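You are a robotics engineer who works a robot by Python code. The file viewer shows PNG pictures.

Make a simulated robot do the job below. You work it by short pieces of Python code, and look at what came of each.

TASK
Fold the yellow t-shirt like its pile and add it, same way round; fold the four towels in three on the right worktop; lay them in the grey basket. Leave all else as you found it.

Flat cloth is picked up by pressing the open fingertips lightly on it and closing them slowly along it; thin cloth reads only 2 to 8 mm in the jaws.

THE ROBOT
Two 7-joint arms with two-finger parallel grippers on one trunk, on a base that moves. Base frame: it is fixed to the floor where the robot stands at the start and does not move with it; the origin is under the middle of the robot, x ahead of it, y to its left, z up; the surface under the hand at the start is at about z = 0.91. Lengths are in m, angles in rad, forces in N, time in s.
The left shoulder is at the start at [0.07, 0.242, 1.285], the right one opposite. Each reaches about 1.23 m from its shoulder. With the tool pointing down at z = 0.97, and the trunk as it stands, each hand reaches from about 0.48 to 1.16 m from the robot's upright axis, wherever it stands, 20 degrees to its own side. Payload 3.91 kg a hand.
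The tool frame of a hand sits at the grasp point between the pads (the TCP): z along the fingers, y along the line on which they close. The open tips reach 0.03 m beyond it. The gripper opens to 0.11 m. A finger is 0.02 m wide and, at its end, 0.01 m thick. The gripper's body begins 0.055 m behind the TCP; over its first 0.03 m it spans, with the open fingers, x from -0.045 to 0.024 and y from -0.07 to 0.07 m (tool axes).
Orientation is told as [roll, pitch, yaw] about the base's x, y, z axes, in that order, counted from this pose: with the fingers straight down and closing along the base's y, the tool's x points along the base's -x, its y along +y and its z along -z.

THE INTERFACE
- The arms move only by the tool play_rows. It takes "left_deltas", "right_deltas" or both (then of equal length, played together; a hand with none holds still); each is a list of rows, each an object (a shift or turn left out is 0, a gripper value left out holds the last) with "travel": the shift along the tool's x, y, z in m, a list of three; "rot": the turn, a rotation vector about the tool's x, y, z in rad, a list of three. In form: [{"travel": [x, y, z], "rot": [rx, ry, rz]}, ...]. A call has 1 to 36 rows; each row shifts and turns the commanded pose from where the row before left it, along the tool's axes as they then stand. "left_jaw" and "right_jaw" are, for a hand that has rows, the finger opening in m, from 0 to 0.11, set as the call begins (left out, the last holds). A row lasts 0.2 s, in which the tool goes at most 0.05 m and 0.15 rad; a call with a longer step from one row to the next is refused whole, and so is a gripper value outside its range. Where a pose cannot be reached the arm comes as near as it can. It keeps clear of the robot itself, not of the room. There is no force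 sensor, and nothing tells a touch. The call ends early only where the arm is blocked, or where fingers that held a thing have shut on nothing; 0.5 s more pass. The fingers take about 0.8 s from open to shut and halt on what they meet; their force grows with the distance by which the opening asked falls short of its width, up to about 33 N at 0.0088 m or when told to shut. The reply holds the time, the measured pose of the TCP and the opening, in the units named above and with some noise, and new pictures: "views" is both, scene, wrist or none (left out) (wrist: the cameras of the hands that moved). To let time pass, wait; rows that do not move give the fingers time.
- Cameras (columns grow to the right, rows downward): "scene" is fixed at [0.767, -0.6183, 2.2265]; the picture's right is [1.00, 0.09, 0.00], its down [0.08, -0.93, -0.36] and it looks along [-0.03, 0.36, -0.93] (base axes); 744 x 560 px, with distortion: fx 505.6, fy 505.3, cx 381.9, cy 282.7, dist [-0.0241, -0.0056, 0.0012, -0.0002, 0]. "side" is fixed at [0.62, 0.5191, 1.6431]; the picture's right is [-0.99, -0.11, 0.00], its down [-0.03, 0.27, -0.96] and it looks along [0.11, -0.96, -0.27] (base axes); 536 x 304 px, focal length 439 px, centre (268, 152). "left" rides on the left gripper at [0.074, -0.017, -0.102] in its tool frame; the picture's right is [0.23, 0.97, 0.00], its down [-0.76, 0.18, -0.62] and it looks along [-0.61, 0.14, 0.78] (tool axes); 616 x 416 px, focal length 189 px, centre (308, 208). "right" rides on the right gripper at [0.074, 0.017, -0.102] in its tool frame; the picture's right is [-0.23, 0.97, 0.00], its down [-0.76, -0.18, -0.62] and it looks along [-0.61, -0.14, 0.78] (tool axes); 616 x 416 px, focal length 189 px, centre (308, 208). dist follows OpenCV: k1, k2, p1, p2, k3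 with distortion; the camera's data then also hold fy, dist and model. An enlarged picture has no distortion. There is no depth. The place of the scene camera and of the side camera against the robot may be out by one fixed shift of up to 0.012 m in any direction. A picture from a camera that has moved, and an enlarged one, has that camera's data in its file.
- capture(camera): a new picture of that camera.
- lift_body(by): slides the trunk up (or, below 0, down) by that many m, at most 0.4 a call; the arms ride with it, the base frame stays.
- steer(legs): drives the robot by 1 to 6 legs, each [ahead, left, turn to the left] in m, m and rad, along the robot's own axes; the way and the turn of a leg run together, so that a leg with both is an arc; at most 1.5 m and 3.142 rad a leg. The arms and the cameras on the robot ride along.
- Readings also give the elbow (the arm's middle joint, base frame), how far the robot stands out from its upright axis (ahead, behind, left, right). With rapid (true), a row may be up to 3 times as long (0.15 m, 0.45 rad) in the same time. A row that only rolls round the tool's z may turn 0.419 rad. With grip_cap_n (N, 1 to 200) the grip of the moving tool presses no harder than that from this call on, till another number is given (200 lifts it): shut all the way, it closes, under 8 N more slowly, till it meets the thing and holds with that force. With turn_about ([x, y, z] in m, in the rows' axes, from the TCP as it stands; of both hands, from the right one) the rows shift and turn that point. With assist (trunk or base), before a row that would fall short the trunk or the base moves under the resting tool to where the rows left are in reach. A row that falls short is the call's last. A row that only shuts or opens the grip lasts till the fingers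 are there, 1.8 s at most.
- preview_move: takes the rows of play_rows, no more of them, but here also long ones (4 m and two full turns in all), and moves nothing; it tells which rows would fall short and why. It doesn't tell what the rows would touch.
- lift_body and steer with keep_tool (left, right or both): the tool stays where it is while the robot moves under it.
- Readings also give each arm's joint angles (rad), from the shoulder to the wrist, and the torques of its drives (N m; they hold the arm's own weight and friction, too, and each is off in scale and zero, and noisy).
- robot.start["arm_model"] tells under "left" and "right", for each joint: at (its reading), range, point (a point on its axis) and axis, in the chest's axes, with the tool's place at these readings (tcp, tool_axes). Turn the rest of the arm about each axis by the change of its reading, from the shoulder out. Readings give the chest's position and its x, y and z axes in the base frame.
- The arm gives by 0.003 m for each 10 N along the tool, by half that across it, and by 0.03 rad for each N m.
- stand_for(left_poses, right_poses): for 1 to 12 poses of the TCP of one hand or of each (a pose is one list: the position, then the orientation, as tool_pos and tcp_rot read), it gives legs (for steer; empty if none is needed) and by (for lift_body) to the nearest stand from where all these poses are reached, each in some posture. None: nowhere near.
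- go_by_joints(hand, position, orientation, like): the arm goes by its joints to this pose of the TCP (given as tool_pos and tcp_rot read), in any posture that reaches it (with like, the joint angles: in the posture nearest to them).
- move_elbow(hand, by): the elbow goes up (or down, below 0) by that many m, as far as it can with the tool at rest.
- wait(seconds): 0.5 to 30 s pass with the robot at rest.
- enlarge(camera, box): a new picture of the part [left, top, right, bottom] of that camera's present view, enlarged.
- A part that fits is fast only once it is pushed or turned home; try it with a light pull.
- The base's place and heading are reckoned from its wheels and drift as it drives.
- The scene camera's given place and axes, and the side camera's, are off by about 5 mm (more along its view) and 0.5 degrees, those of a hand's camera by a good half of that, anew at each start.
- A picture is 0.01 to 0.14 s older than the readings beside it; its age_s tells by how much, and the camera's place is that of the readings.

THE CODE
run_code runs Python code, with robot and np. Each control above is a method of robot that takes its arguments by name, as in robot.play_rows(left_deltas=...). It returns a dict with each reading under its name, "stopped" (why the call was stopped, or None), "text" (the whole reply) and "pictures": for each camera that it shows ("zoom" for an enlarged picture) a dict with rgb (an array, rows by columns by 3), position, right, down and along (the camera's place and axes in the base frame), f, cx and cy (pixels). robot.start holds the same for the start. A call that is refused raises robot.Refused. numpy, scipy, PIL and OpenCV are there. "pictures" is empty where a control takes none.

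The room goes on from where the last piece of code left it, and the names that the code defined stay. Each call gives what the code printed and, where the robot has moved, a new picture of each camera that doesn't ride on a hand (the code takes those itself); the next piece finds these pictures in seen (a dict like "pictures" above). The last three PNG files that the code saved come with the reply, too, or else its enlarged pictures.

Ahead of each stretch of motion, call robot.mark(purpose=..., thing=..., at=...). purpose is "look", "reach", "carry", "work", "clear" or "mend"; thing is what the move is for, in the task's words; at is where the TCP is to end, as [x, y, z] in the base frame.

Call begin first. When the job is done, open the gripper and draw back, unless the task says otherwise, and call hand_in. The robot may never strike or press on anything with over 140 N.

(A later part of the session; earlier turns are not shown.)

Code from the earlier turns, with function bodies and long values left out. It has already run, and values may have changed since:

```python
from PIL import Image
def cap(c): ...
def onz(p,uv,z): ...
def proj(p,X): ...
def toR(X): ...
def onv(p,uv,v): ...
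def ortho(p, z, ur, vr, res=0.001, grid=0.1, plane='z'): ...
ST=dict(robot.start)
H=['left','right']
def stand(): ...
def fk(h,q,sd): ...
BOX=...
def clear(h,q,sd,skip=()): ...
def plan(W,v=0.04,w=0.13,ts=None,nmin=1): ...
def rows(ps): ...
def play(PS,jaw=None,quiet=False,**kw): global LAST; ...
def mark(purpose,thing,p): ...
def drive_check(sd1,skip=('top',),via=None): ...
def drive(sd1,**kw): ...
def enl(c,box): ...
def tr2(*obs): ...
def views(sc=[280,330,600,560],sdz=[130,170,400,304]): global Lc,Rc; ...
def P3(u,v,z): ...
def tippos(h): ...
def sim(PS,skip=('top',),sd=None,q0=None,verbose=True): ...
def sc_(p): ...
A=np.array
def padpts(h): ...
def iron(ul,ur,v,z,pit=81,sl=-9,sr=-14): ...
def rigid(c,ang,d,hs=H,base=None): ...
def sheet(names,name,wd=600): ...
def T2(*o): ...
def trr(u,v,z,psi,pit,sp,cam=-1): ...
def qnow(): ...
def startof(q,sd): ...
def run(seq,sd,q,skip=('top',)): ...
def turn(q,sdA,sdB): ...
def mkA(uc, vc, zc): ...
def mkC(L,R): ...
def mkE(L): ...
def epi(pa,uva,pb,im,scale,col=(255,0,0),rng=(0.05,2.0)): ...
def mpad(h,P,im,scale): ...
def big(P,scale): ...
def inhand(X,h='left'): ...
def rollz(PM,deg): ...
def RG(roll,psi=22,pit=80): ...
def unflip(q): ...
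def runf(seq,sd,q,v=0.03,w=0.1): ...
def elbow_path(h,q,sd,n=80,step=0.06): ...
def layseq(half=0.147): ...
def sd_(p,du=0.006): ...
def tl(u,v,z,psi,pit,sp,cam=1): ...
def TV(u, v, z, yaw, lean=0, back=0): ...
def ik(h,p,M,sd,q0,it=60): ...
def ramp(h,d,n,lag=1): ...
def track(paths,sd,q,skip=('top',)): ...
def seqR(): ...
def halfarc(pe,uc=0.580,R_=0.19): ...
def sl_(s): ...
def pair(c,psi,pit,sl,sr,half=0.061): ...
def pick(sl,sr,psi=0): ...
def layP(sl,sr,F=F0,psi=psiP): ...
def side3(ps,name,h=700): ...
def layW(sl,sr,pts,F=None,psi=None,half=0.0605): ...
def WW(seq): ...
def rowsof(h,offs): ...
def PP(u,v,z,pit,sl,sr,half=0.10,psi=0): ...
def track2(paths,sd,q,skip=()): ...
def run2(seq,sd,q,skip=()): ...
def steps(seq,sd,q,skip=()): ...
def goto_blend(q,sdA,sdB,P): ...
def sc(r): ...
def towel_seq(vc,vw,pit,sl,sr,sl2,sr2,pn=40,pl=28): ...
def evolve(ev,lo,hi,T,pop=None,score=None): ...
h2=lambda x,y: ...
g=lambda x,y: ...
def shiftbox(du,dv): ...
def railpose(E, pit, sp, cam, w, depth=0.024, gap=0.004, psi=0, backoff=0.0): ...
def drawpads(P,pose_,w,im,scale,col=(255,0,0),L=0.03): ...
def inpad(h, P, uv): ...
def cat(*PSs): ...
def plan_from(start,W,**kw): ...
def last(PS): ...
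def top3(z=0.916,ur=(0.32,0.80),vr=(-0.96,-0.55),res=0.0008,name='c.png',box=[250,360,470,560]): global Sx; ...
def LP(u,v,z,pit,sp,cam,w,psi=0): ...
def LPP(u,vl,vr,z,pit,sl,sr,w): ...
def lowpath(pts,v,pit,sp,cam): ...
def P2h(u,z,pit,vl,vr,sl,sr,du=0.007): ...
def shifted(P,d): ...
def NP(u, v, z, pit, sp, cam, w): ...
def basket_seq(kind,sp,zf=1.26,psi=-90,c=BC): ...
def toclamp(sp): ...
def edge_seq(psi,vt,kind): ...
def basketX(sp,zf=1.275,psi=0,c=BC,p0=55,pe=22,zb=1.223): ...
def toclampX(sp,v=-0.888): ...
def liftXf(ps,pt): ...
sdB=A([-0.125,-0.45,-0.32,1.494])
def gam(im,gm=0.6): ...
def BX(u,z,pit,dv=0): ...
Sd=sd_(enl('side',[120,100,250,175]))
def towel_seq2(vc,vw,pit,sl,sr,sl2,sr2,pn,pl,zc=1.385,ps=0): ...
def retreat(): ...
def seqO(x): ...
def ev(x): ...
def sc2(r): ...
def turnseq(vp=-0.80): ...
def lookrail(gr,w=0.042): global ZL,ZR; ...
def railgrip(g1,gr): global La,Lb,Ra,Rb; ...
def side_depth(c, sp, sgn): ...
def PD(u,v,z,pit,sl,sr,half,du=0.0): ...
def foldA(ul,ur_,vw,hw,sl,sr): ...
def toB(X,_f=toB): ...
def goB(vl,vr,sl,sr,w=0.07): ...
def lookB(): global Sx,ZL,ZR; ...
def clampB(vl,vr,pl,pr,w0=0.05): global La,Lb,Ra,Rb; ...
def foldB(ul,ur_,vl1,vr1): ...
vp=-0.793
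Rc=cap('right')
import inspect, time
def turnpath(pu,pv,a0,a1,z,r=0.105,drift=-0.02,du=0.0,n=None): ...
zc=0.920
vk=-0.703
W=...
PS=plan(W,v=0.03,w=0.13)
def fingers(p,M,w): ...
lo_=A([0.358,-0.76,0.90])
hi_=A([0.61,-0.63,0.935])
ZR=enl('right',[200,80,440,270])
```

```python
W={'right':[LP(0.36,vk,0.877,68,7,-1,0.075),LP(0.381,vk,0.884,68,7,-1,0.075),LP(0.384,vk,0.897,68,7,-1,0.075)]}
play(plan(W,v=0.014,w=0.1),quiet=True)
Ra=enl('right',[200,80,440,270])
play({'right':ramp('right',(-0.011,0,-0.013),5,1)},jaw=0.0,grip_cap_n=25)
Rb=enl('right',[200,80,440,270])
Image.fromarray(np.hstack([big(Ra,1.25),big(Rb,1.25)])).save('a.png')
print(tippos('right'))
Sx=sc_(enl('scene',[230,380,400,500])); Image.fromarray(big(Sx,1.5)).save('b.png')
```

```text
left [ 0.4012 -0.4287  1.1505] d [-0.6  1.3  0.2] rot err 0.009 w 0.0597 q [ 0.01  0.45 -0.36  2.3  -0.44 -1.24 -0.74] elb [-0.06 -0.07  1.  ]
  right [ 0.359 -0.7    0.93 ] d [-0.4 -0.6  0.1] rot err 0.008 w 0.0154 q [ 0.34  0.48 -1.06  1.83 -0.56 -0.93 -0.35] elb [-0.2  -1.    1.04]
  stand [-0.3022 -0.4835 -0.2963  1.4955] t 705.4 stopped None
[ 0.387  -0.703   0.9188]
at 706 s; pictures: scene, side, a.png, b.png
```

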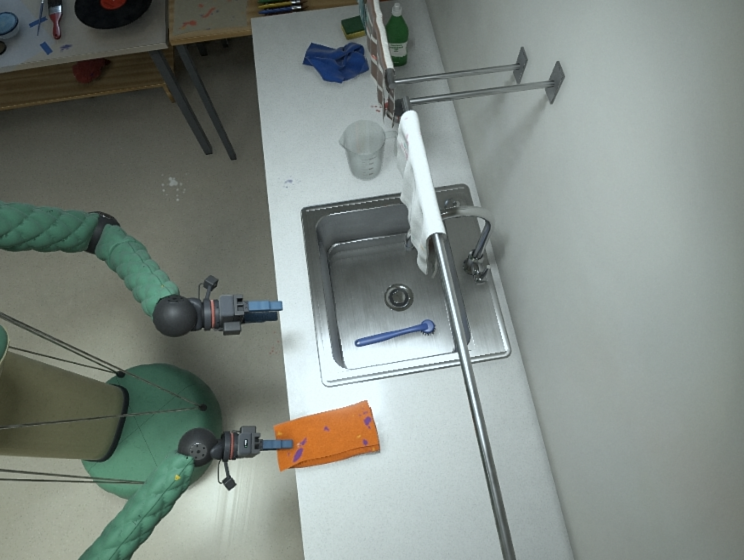

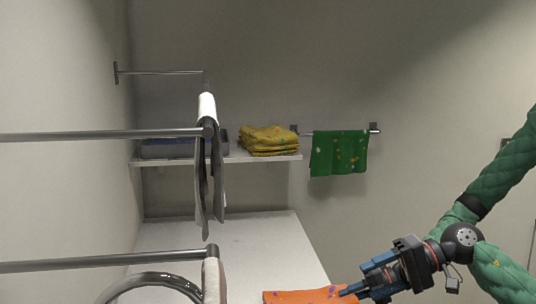

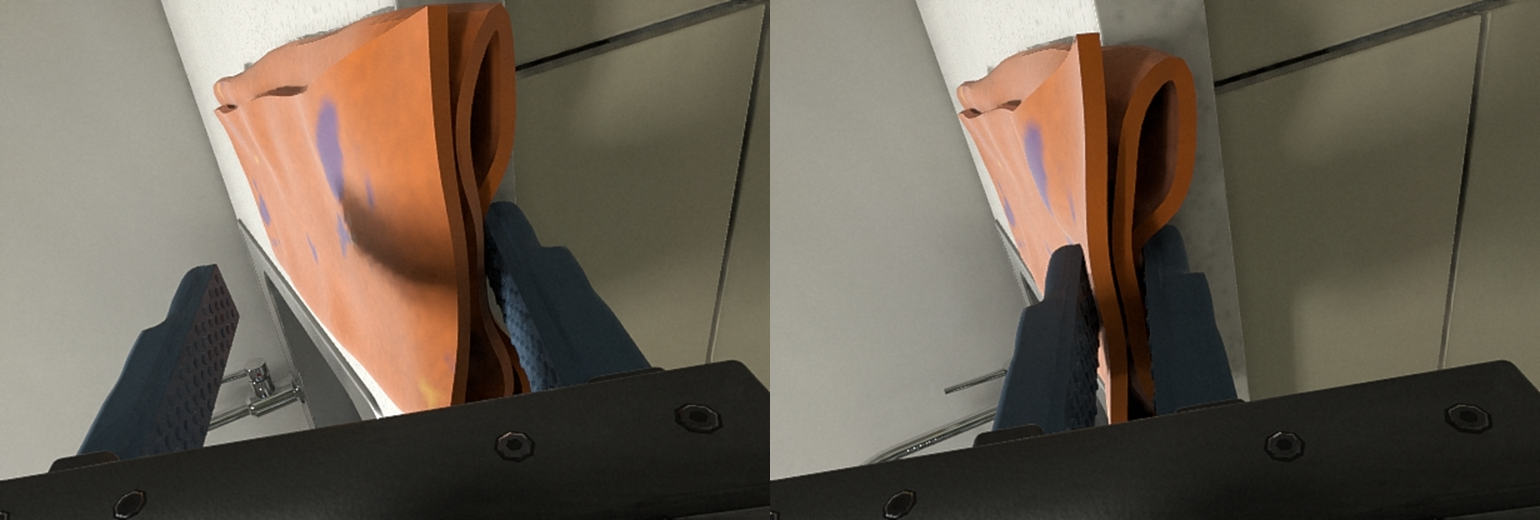

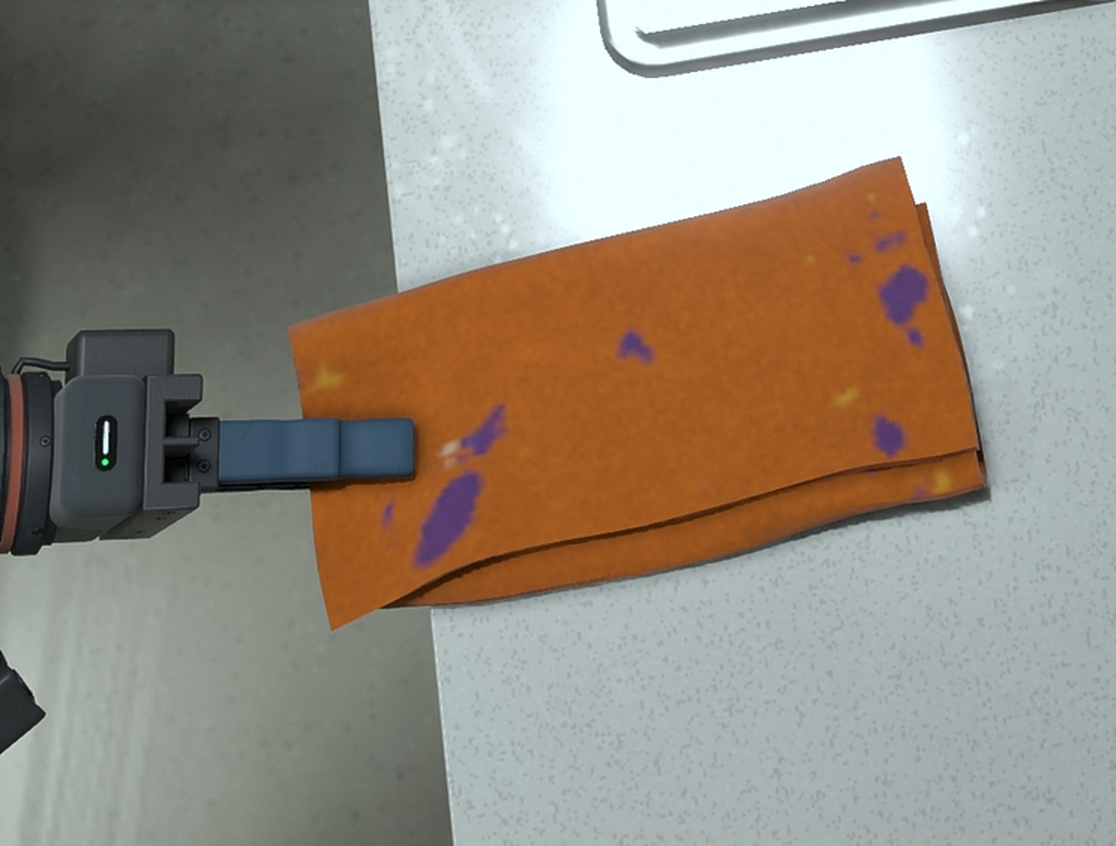

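```python
r=robot.capture(camera='right'); print(r['text'][:900])
print(stand(), sdB)
Wl={'right':[trr(0.405,vk,0.975,0,63,7),trr(0.455,vk,1.06,0,56,7),trr(0.505,vk-0.01,1.135,0,53,7),trr(0.52,-0.76,1.21,0,53,7),trr(0.505,-0.91,1.34,0,60,7),trr(0.50,-1.02,1.49,5,65,7),trr(0.52,-1.13,1.56,5,65,7)]}
PS=plan(Wl,v=0.03,w=0.1); q=sim(PS)
qq=A(ST['right_joint angles'])
for i,(p,M) in enumerate(PS['right']):
    qq,e=ik('right',p,M,stand(),qq)
    if i%3==0: print(i,p.round(2),qq.round(2),fk('right',qq,stand())[2][3].round(2))
```

```text
taken
[-0.3022 -0.4835 -0.2963  1.4955] [-0.125 -0.45  -0.32   1.494]
 sim right n 32 err 0.000 [ 1.11  0.83 -0.55  1.7   0.92 -1.15 -1.32] elb [-0.07 -1.21  1.35] (0.53, 'q4', 21) [('top*', (0.089, 0)), ('wallR', (0.101, 32)), ('grail', (0.106, 26))]
 arms 0.144
0 [ 0.36 -0.7   0.93] [ 0.33  0.49 -1.06  1.83 -0.57 -0.94 -0.34] [-0.19 -1.    1.04]
3 [ 0.38 -0.7   0.99] [ 0.43  0.49 -1.05  1.92 -0.34 -1.07 -0.5 ] [-0.15 -1.02  1.05]
6 [ 0.42 -0.7   1.07] [ 0.56  0.46 -1.02  1.94 -0.1  -1.22 -0.63] [-0.09 -1.02  1.08]
9 [ 0.47 -0.71  1.14] [ 0.69  0.41 -0.98  1.9   0.07 -1.32 -0.72] [-0.03 -1.01  1.11]
12 [ 0.49 -0.74  1.21] [ 0.78  0.43 -0.92  1.91  0.19 -1.37 -0.79] [-0.   -1.03  1.15]
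15 [ 0.49 -0.8   1.27] [ 0.82  0.51 -0.85  1.95  0.28 -1.36 -0.83] [-0.01 -1.07  1.18]
18 [ 0.48 -0.87  1.32] [ 0.84  0.61 -0.78  1.98  0.37 -1.31 -0.87] [-0.04 -1.12  1.21]
21 [ 0.48 -0.93  1.38] [ 0.88  0.69 -0.7   1.98  0.48 -1.26 -0.93] [-0.06 -1.15  1.24]
24 [ 0.47 -0.97  1.45] [ 0.94  0.75 -0.64  1.96  0.62 -1.22 -1.02] [-0.07 -1.18  1.28]
27 [ 0.47 -1.03  1.51] [ 1.    0.8  -0.59  1.9   0.76 -1.18 -1.13] [-0.08 -1.2   1.31]
30 [ 0.49 -1.1   1.56] [ 1.08  0.83 -0.56  1.77  0.88 -1.16 -1.26] [-0.07 -1.21  1.34]
at 706 s; pictures: none, as the robot has not moved
```

```python
def layseq(dz,du=0.0):
    return [BX(u+du,z+dz,p) for u,z,p in ((0.903,1.472,59),(0.922,1.451,58),(0.922,1.433,57),(0.893,1.408,53),(0.84,1.366,43),(0.79,1.322,31),(0.757,1.288,21),(0.744,1.268,16))]
BOX['pile'][1][2]=1.305
seqB=[('over',{'right':[trr(0.70,-1.225,1.555,0,64,7),BX(0.80,1.55,62),BX(0.895,1.53,60)]}),('lay',{'right':layseq(0.022)}),('up',{'right':[BX(0.735,1.39,25,0.01),BX(0.72,1.44,38,0.04)]})]
for s in np.linspace(0,1,5):
    sd_=stand()+(sdB-stand())*s
    print([(h,sorted(clear(h,q[h],sd_,('top',)).items(),key=lambda x:x[1])[:2]) for h in H])
steps(seqB,sdB,q,skip=('basket',))
```

```text
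[('left', [('white', np.float64(0.3568397929747349)), ('jug', np.float64(0.35763950926461824))]), ('right', [('wallR', np.float64(0.10106832436391683)), ('grail', np.float64(0.11269437666447163))])]
[('left', [('white', np.float64(0.3150538120064025)), ('tap', np.float64(0.32345660827362005))]), ('right', [('grail', np.float64(0.09160351635797376)), ('wallR', np.float64(0.10809218357106715))])]
[('left', [('white', np.float64(0.2741461676526873)), ('tap', np.float64(0.2785794533316918))]), ('right', [('grail', np.float64(0.07934421371898881)), ('green', np.float64(0.09581701438876389))])]
[('left', [('tap', np.float64(0.23372551771160763)), ('white', np.float64(0.23453179057794712))]), ('right', [('grail', np.float64(0.07824884648957209)), ('green', np.float64(0.0812842273952373))])]
[('left', [('tap', np.float64(0.18889480138265674)), ('white', np.float64(0.1969125784465719))]), ('right', [('green', np.float64(0.07750510750396389)), ('grail', np.float64(0.08385651271798439))])]
over   ((0.03, 'r wallR s9 4'), 0.0, (0.74, 'r q4 4'), (0.29, 'r q4 3')) (array([ 1.43,  0.48, -0.66,  0.78,  0.89, -0.96, -1.72]), array([ 0.27, -1.07,  1.45]))
lay    ((0.03, 'r wallR s9 0'), 0.0, (0.44, 'r q6 4'), (0.25, 'r q6 2')) (array([ 1.27,  0.6 , -0.82,  0.94,  0.92, -1.56, -1.67]), array([ 0.21, -1.11,  1.38]))
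up     ((0.043, 'r wallR s9 0'), 0.0, (0.44, 'r q6 0'), (0.26, 'r q4 1')) (array([ 1.22,  0.74, -0.69,  1.34,  0.94, -1.44, -1.48]), array([ 0.15, -1.16,  1.38]))
at 706 s; pictures: none, as the robot has not moved
```

```python
mark('carry','orange towel',(0.72,-1.25,1.31))
play({'right':PS['right'][:14]})
views(sc=[230,380,470,560],sdz=[200,100,470,304])
```

```text
left [ 0.4011 -0.4288  1.1505] d [-0.8  1.2  0.2] rot err 0.009 w 0.0597 q [ 0.01  0.45 -0.36  2.3  -0.44 -1.25 -0.74] elb [-0.06 -0.07  1.  ]
  right [ 0.4954 -0.7585  1.2304] d [-0.8 -0.6  0.5] rot err 0.008 w 0.0115 q [ 0.81  0.45 -0.91  1.92  0.24 -1.38 -0.8 ] elb [-0.01 -1.05  1.17]
  stand [-0.3022 -0.4835 -0.2963  1.4944] t 708.7 stopped None
at 709 s; pictures: scene, side, a.png, b.png
```

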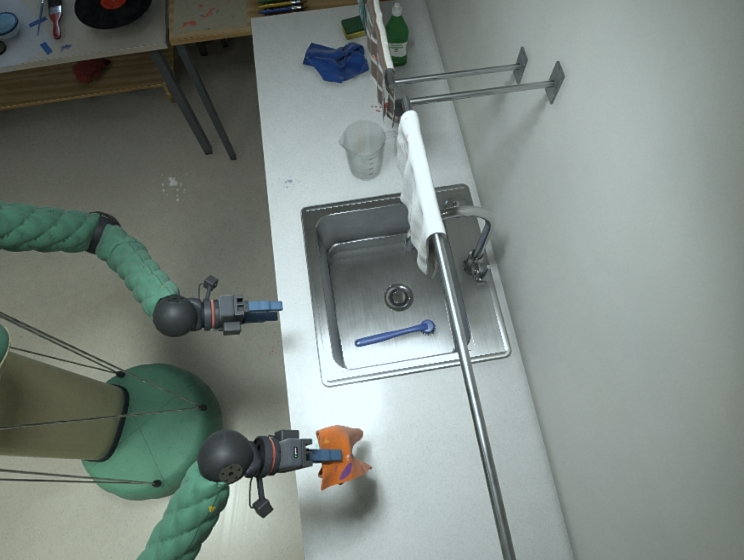

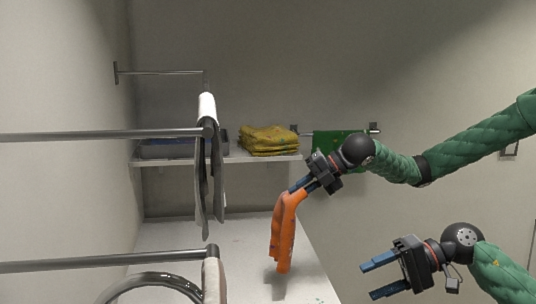

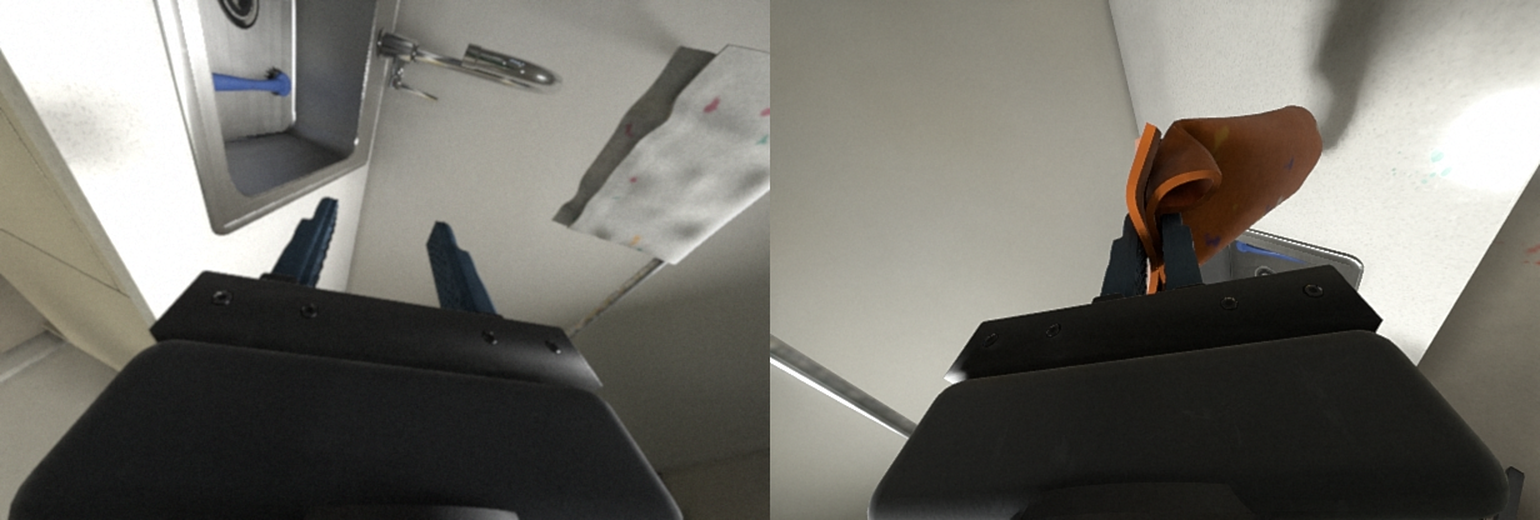

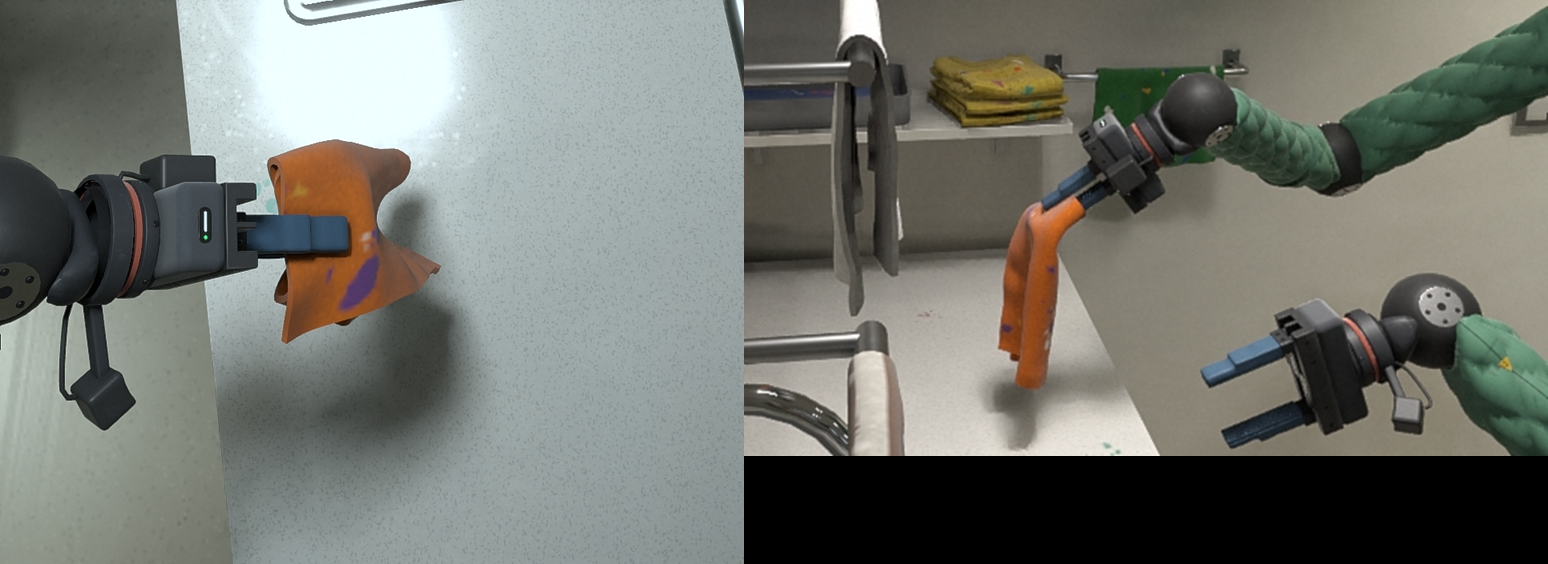

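```python
play({'right':PS['right'][13:]})
drive_check(sdB)
views(sc=[230,380,520,560],sdz=[120,40,420,220])
```

```text
left [ 0.4008 -0.4305  1.1509] d [-1.  -0.5  0.6] rot err 0.009 w 0.0597 q [ 0.01  0.45 -0.36  2.3  -0.44 -1.25 -0.74] elb [-0.06 -0.07  1.  ]
  right [ 0.4931 -1.1284  1.5731] d [0.3 0.3 0.5] rot err 0.006 w 0.0118 q [ 1.13  0.83 -0.58  1.7   0.93 -1.14 -1.31] elb [-0.08 -1.21  1.36]
  stand [-0.3022 -0.4835 -0.2963  1.4944] t 715.4 stopped None
[(('right', 'green'), 0.08), (('right', 'grail'), 0.08), (('right', 'wallR'), 0.1), (('right', 'rail'), 0.134), (('right', 'brk'), 0.146)]
at 716 s; pictures: scene, side, a.png, b.png
```

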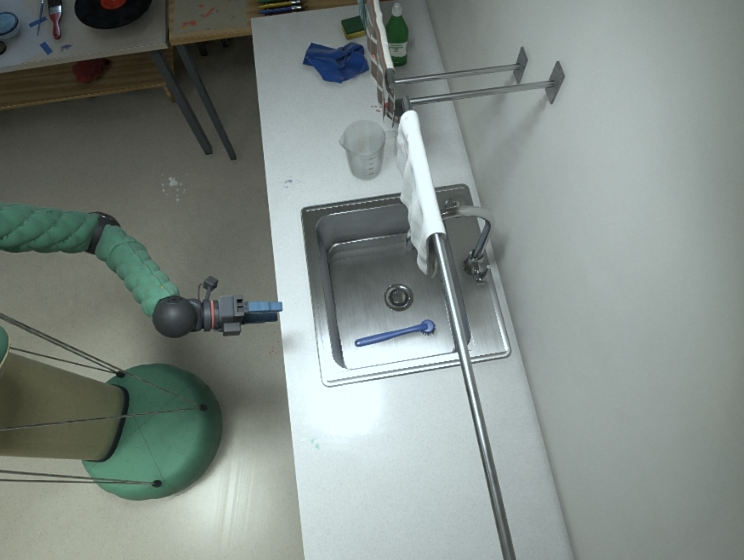

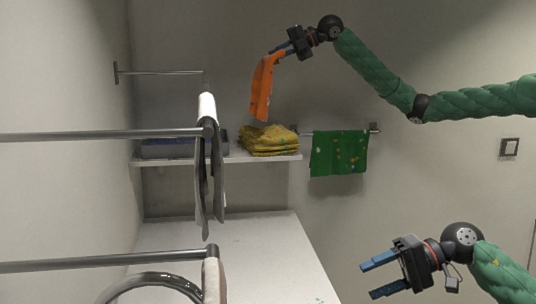

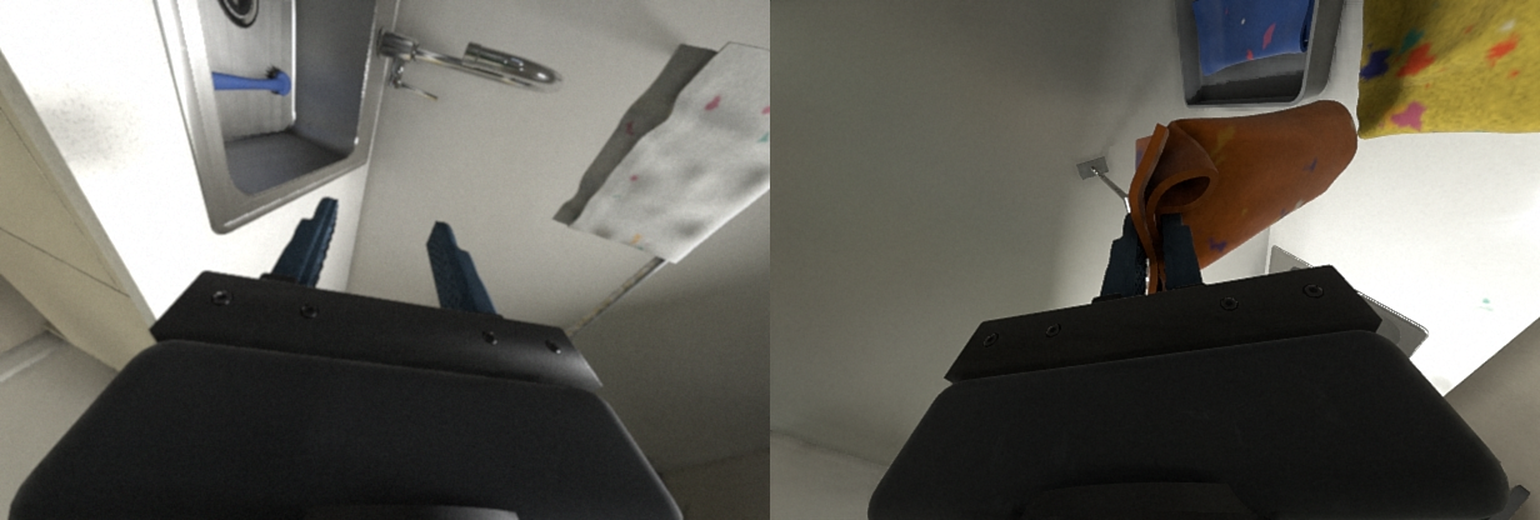

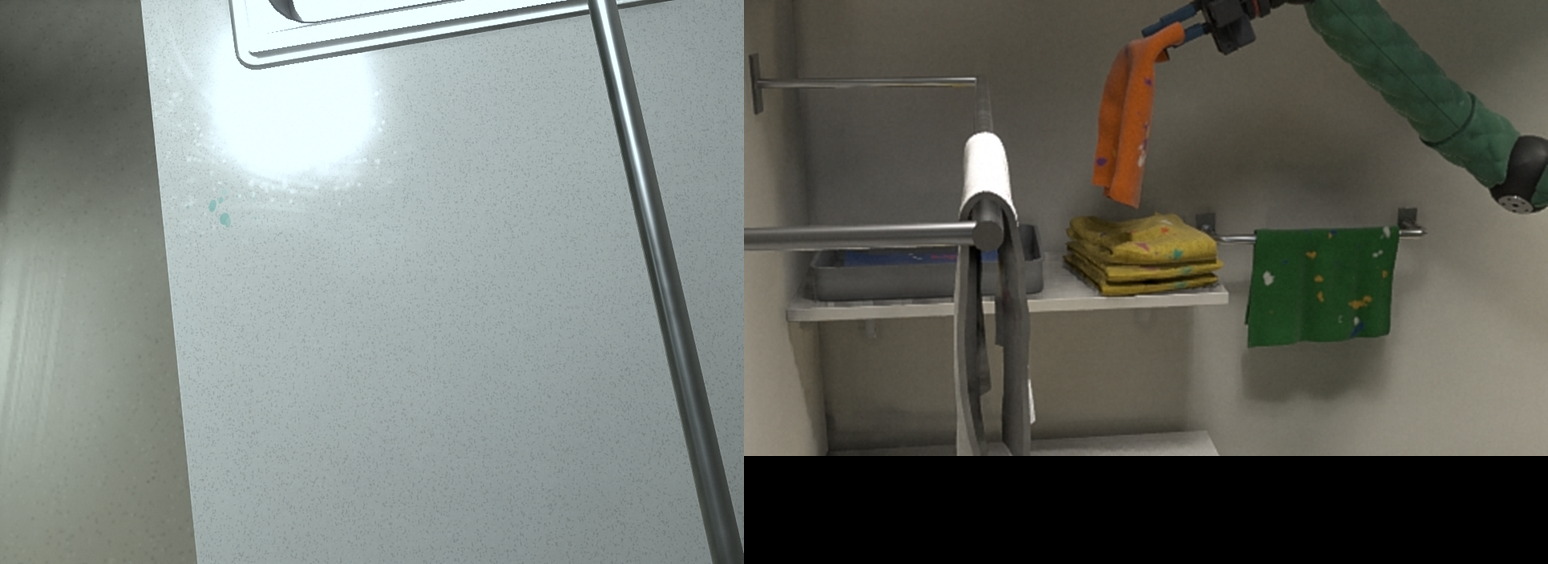

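```python
drive(sdB)
print(tippos('right'))
PS=plan(seqB[0][1],v=0.025,w=0.1); sim(PS,skip=('top','basket'))
print(robot.preview_move(right_deltas=rows(PS['right']))['text'])
views(sc=[230,380,520,560],sdz=[120,40,420,220])
```

```text
left [ 0.5761 -0.413   1.1506] d [0. 0. 0.] rot err 0.000 w 0.0597 q [ 0.01  0.45 -0.36  2.3  -0.44 -1.25 -0.74] elb [ 0.12 -0.04  1.  ]
  right [ 0.6524 -1.1129  1.5727] d [0. 0. 0.] rot err 0.000 w 0.0118 q [ 1.13  0.83 -0.58  1.7   0.93 -1.14 -1.31] elb [ 0.08 -1.18  1.36]
  stand [-0.1269 -0.4511 -0.3203  1.4944] t 719.3 stopped None
[ 0.6796 -1.1147  1.5602]
 sim right n 17 err 0.000 [ 1.44  0.48 -0.68  0.77  0.91 -0.95 -1.71] elb [ 0.27 -1.08  1.45] (0.74, 'q4', 17) [('wallR', (0.03, 16)), ('green', (0.078, 0)), ('grail', (0.084, 2))]
 arms 0.345
every row is in reach
at 720 s; pictures: scene, side, a.png, b.png
```

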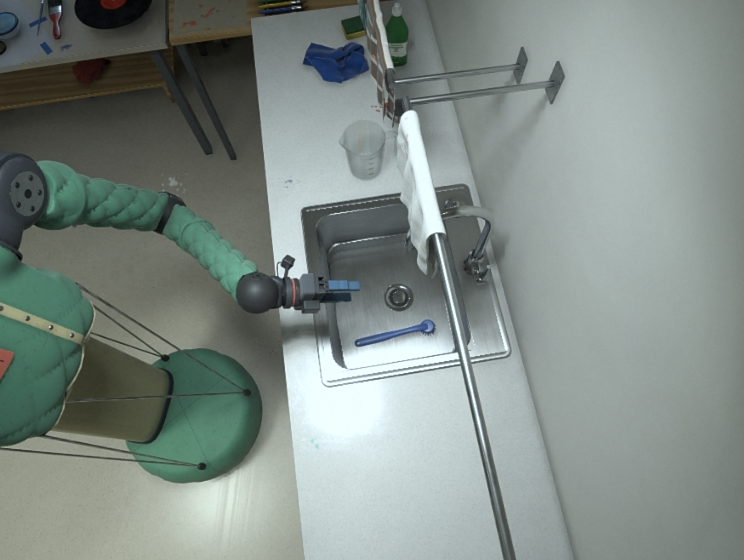

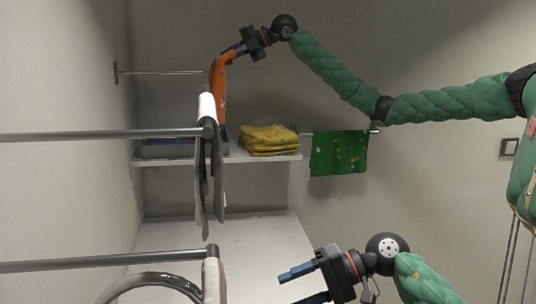

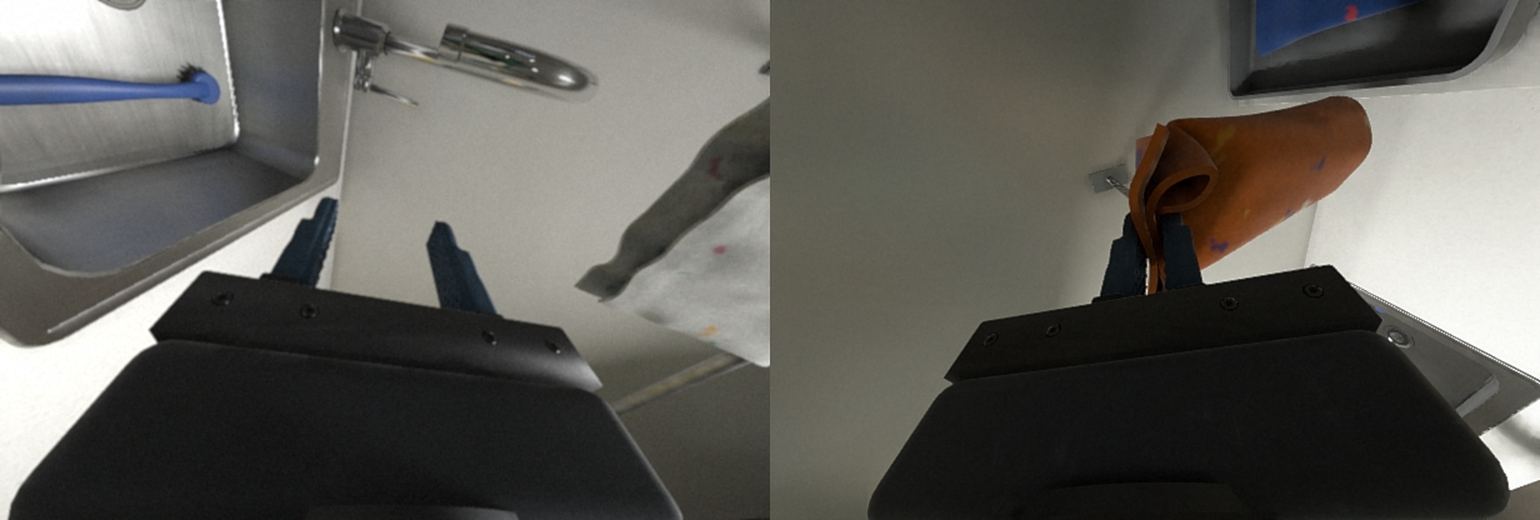

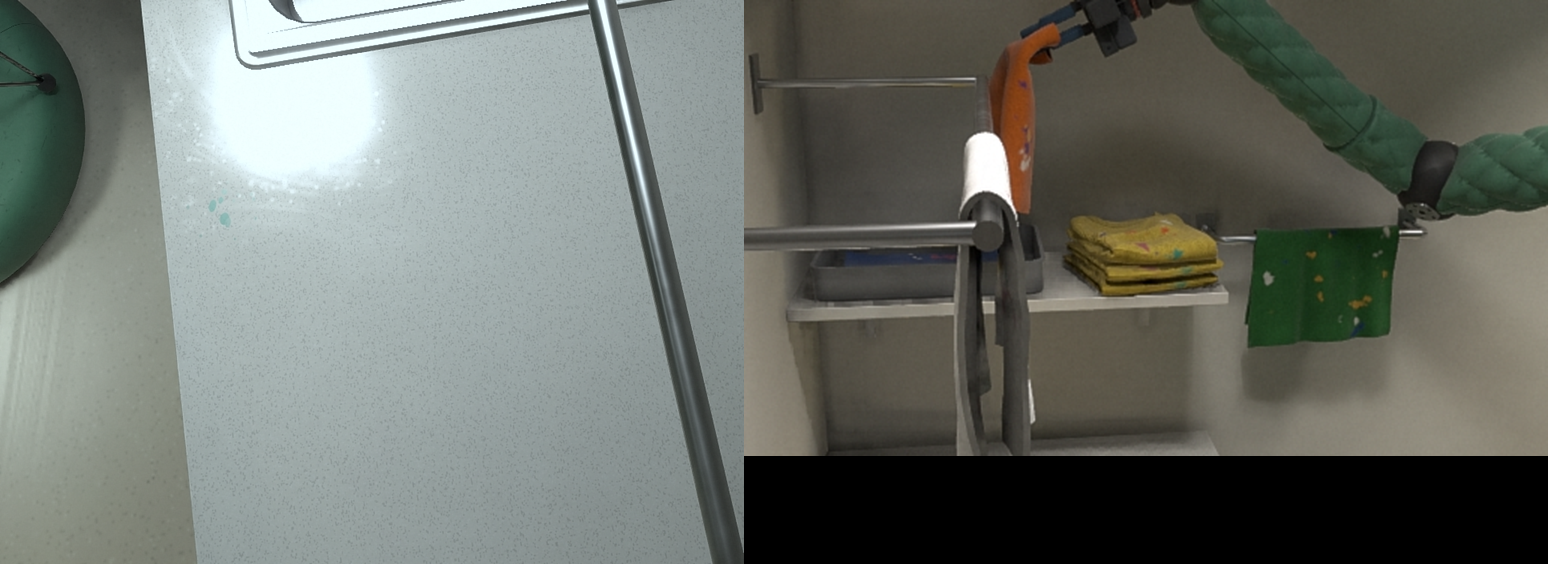

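```python
play(PS)
def bview(name='a.png'):
    global Rc,Sd
    Rc=cap('right'); Sd=enl('side',[120,50,300,190])
    a=np.array(Image.fromarray(gam(Rc['rgb'],0.7) if False else Rc['rgb']).resize((924,624),Image.LANCZOS))
    b=Sd['rgb']; b=np.array(Image.fromarray(b).resize((int(b.shape[1]*624/b.shape[0]),624),Image.LANCZOS))
    im=np.hstack([a,b]); im=(255*(im/255.)**0.75).astype('u1'); Image.fromarray(im).save(name)
bview()
```

```text
left [ 0.5753 -0.413   1.1509] d [-0.8  0.   0.3] rot err 0.002 w 0.0597 q [ 0.    0.45 -0.36  2.31 -0.44 -1.25 -0.74] elb [ 0.12 -0.04  1.  ]
  right [ 0.8686 -1.253   1.545 ] d [-0.9 -0.1  0.1] rot err 0.002 w 0.0118 q [ 1.44  0.48 -0.68  0.78  0.9  -0.95 -1.71] elb [ 0.25 -1.08  1.46]
  stand [-0.127  -0.4511 -0.3203  1.4944] t 724.8 stopped None
at 725 s; pictures: scene, side
```

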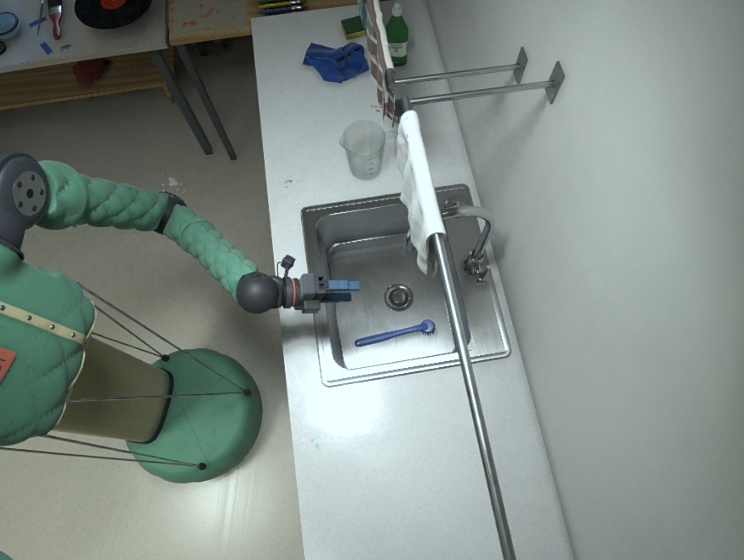

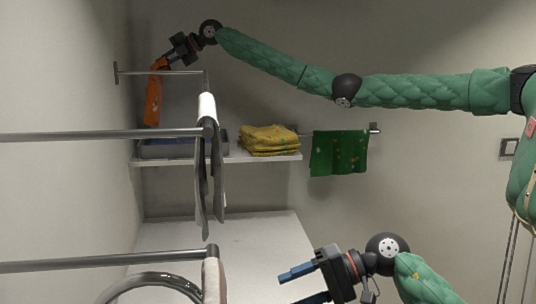

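```python
import os
print(os.getcwd(), [(f,os.path.getmtime(f)) for f in os.listdir('.') if f.endswith('.png')][:10])
bview('b.png')
Image.fromarray(cap('right')['rgb']).save('c.png')
```

```text
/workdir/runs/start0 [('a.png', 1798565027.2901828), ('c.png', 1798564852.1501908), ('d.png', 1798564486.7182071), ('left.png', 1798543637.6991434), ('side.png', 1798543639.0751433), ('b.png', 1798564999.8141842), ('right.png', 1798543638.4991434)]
at 726 s; pictures: c.png
```

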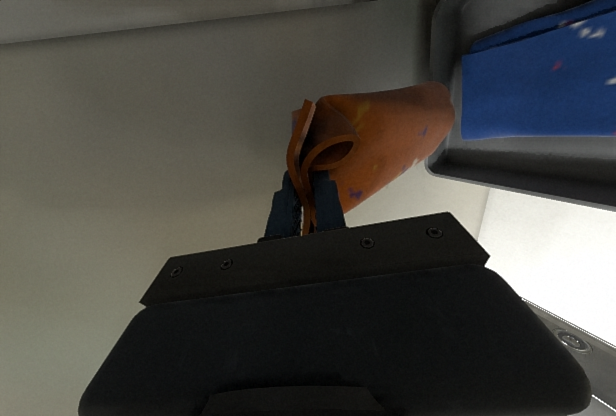

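```python
def bview(name='a.png'):
    global Rc,Sd,Rz_
    Rc=cap('right'); Sd=enl('side',[120,50,300,190]); Rz_=enl('right',[280,0,616,260])
    a=Rz_['rgb']; b=Sd['rgb']; hh=min(a.shape[0],b.shape[0])
    im=np.hstack([a[:hh],b[:hh]]); im=(255*(im/255.)**0.75).astype('u1'); Image.fromarray(im).save(name); print(im.shape,a.shape,b.shape)
bview()
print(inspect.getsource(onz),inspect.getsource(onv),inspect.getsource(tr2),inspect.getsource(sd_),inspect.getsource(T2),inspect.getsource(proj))
```

```text
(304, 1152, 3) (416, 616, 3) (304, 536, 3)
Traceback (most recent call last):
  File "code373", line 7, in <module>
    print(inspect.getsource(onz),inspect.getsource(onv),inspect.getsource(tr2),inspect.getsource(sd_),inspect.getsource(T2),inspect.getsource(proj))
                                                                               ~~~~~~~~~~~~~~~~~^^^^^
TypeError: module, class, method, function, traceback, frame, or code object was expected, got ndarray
at 726 s; pictures: a.png
```

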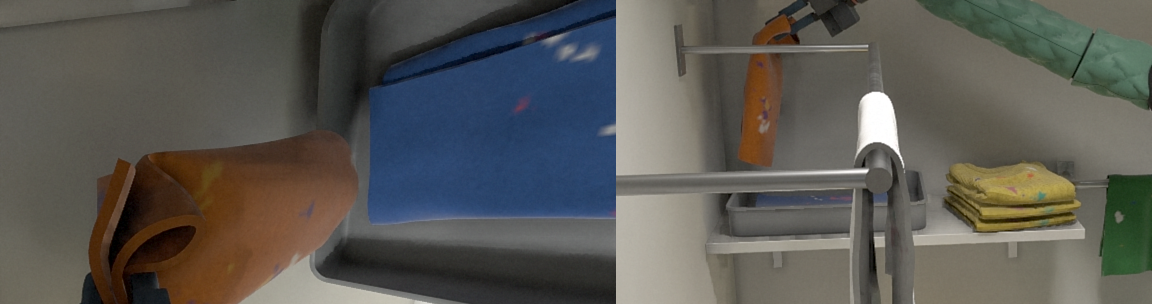

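```python
import linecache
def sd_(p,du=0.006):
    p=dict(p); p['position']=p['position']+toB(P3(du,0,0)); return p
Sd=sd_(enl('side',[125,50,245,170])); Rz_=enl('right',[280,0,616,260])
Image.fromarray(gam(big(Sd,2),0.75) if False else (255*(big(Sd,2)/255.)**0.75).astype('u1')).save('a.png')
Image.fromarray((255*(big(Rz_,2)/255.)**0.75).astype('u1')).save('b.png')
Image.fromarray((255*(ortho(cap('right'),1.243,(0.62,1.02),(-1.42,-1.10),0.0006,0.05)/255.)**0.75).astype('u1')).save('c.png')
print(tippos('right'))
```

```text
[ 0.895  -1.2579  1.53  ]
at 726 s; pictures: a.png, b.png, c.png
```

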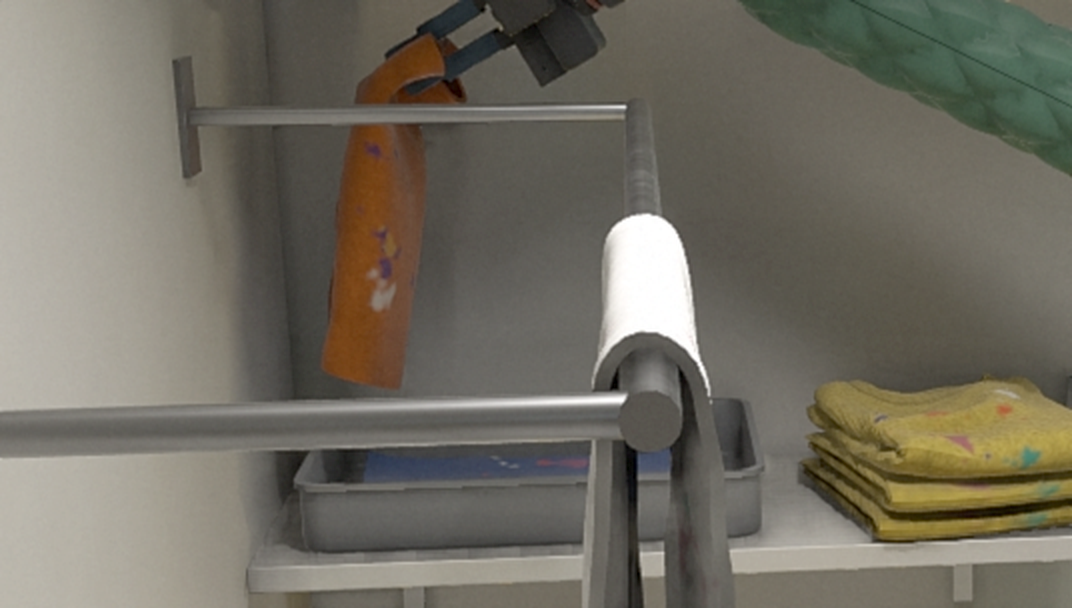

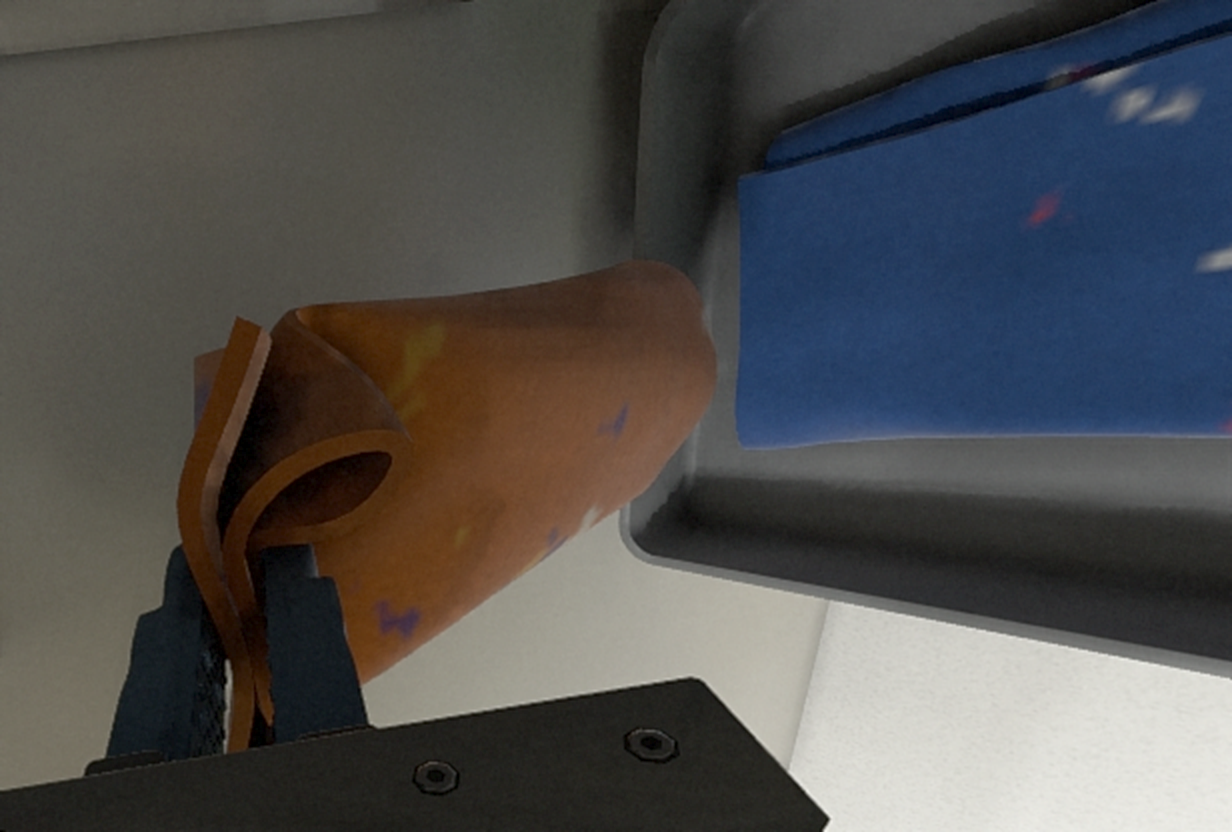

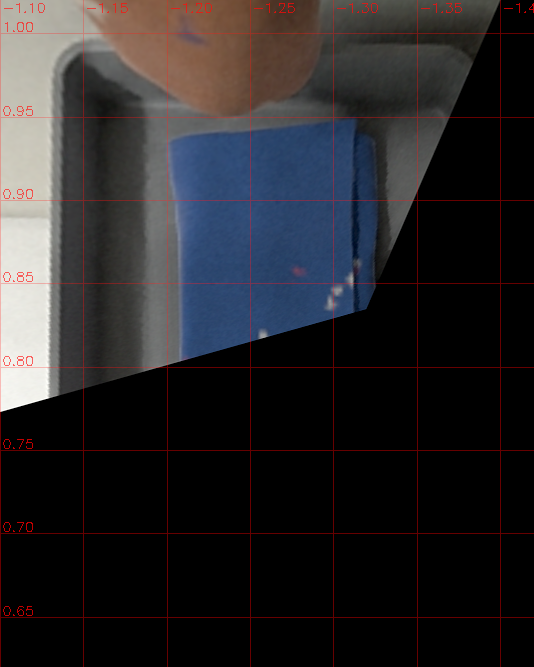

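```python
print(onv(Sd,h2((322,370)),-1.21),onv(Sd,h2((402,388)),-1.25),onv(Sd,h2((368,452)),-1.32),onv(Sd,h2((365,482)),-1.20))
print(T2((Sd,h2((402,388))),(Rz_,h2((717,370)))))
print(onz(Rz_,h2((630,262)),1.325) , toR(onz(Rz_,h2((630,262)),1.325)), toR(onz(Rz_,h2((640,495)),1.325)))
```

```text
Traceback (most recent call last):
  File "code376", line 1, in <module>
    print(onv(Sd,h2((322,370)),-1.21),onv(Sd,h2((402,388)),-1.25),onv(Sd,h2((368,452)),-1.32),onv(Sd,h2((365,482)),-1.20))
                 ~~^^^^^^^^^^^
TypeError: <lambda>() missing 1 required positional argument: 'y'
at 726 s; pictures: none, as the robot has not moved
```

```python
print(onv(Sd,h2(322,370),-1.21),onv(Sd,h2(402,388),-1.25),onv(Sd,h2(368,452),-1.32),onv(Sd,h2(365,482),-1.20))
print(T2((Sd,h2(402,388)),(Rz_,h2(717,370))))
print(toR(onz(Rz_,h2(630,262),1.325)), toR(onz(Rz_,h2(640,495),1.325)))
```

```text
[ 0.9653 -1.21    1.3275] [ 0.9165 -1.25    1.3047] [ 0.9526 -1.32    1.2415] [ 0.9405 -1.2     1.2489]
(array([ 0.916, -1.251,  1.304]), array([0.0002, 0.0002]))
[ 0.9396 -1.2964  1.325 ] [ 0.931  -1.2059  1.325 ]
at 726 s; pictures: none, as the robot has not moved
```

```python
W={'right':[BX(u,z,p,-0.004) for u,z,p in ((0.902,1.495,59),(0.912,1.475,58),(0.917,1.463,58),(0.913,1.449,57),(0.888,1.426,53),(0.84,1.386,43))]}
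PS=plan(W,v=0.015,w=0.08); sim(PS,skip=('top','basket'))
play(PS)
def bview():
    global Sd,Rz_,Rc
    Sd=sd_(enl('side',[125,70,245,170])); Rc=cap('right')
    G=lambda im:(255*(im/255.)**0.75).astype('u1')
    Image.fromarray(G(big(Sd,2))).save('a.png')
    Image.fromarray(G(big(Rc,2))).save('b.png')
bview()
```

```text
sim right n 14 err 0.000 [ 1.31  0.55 -0.74  0.89  0.9  -1.16 -1.67] elb [ 0.23 -1.1   1.4 ] (0.61, 'q4', 6) [('wallR', (0.025, 5)), ('rail', (0.09, 7)), ('pile', (0.091, 14))]
 arms 0.345
  left [ 0.5751 -0.4135  1.151 ] d [-0.9 -0.5  0.4] rot err 0.002 w 0.0597 q [ 0.    0.45 -0.36  2.31 -0.44 -1.25 -0.74] elb [ 0.12 -0.04  1.  ]
  right [ 0.8183 -1.2557  1.41  ] d [-1.6 -1.4  2.2] rot err 0.002 w 0.0076 q [ 1.32  0.56 -0.75  0.89  0.91 -1.16 -1.66] elb [ 0.22 -1.1   1.4 ]
  stand [-0.127  -0.4511 -0.3203  1.4946] t 730.1 stopped None
at 730 s; pictures: scene, side, a.png, b.png
```

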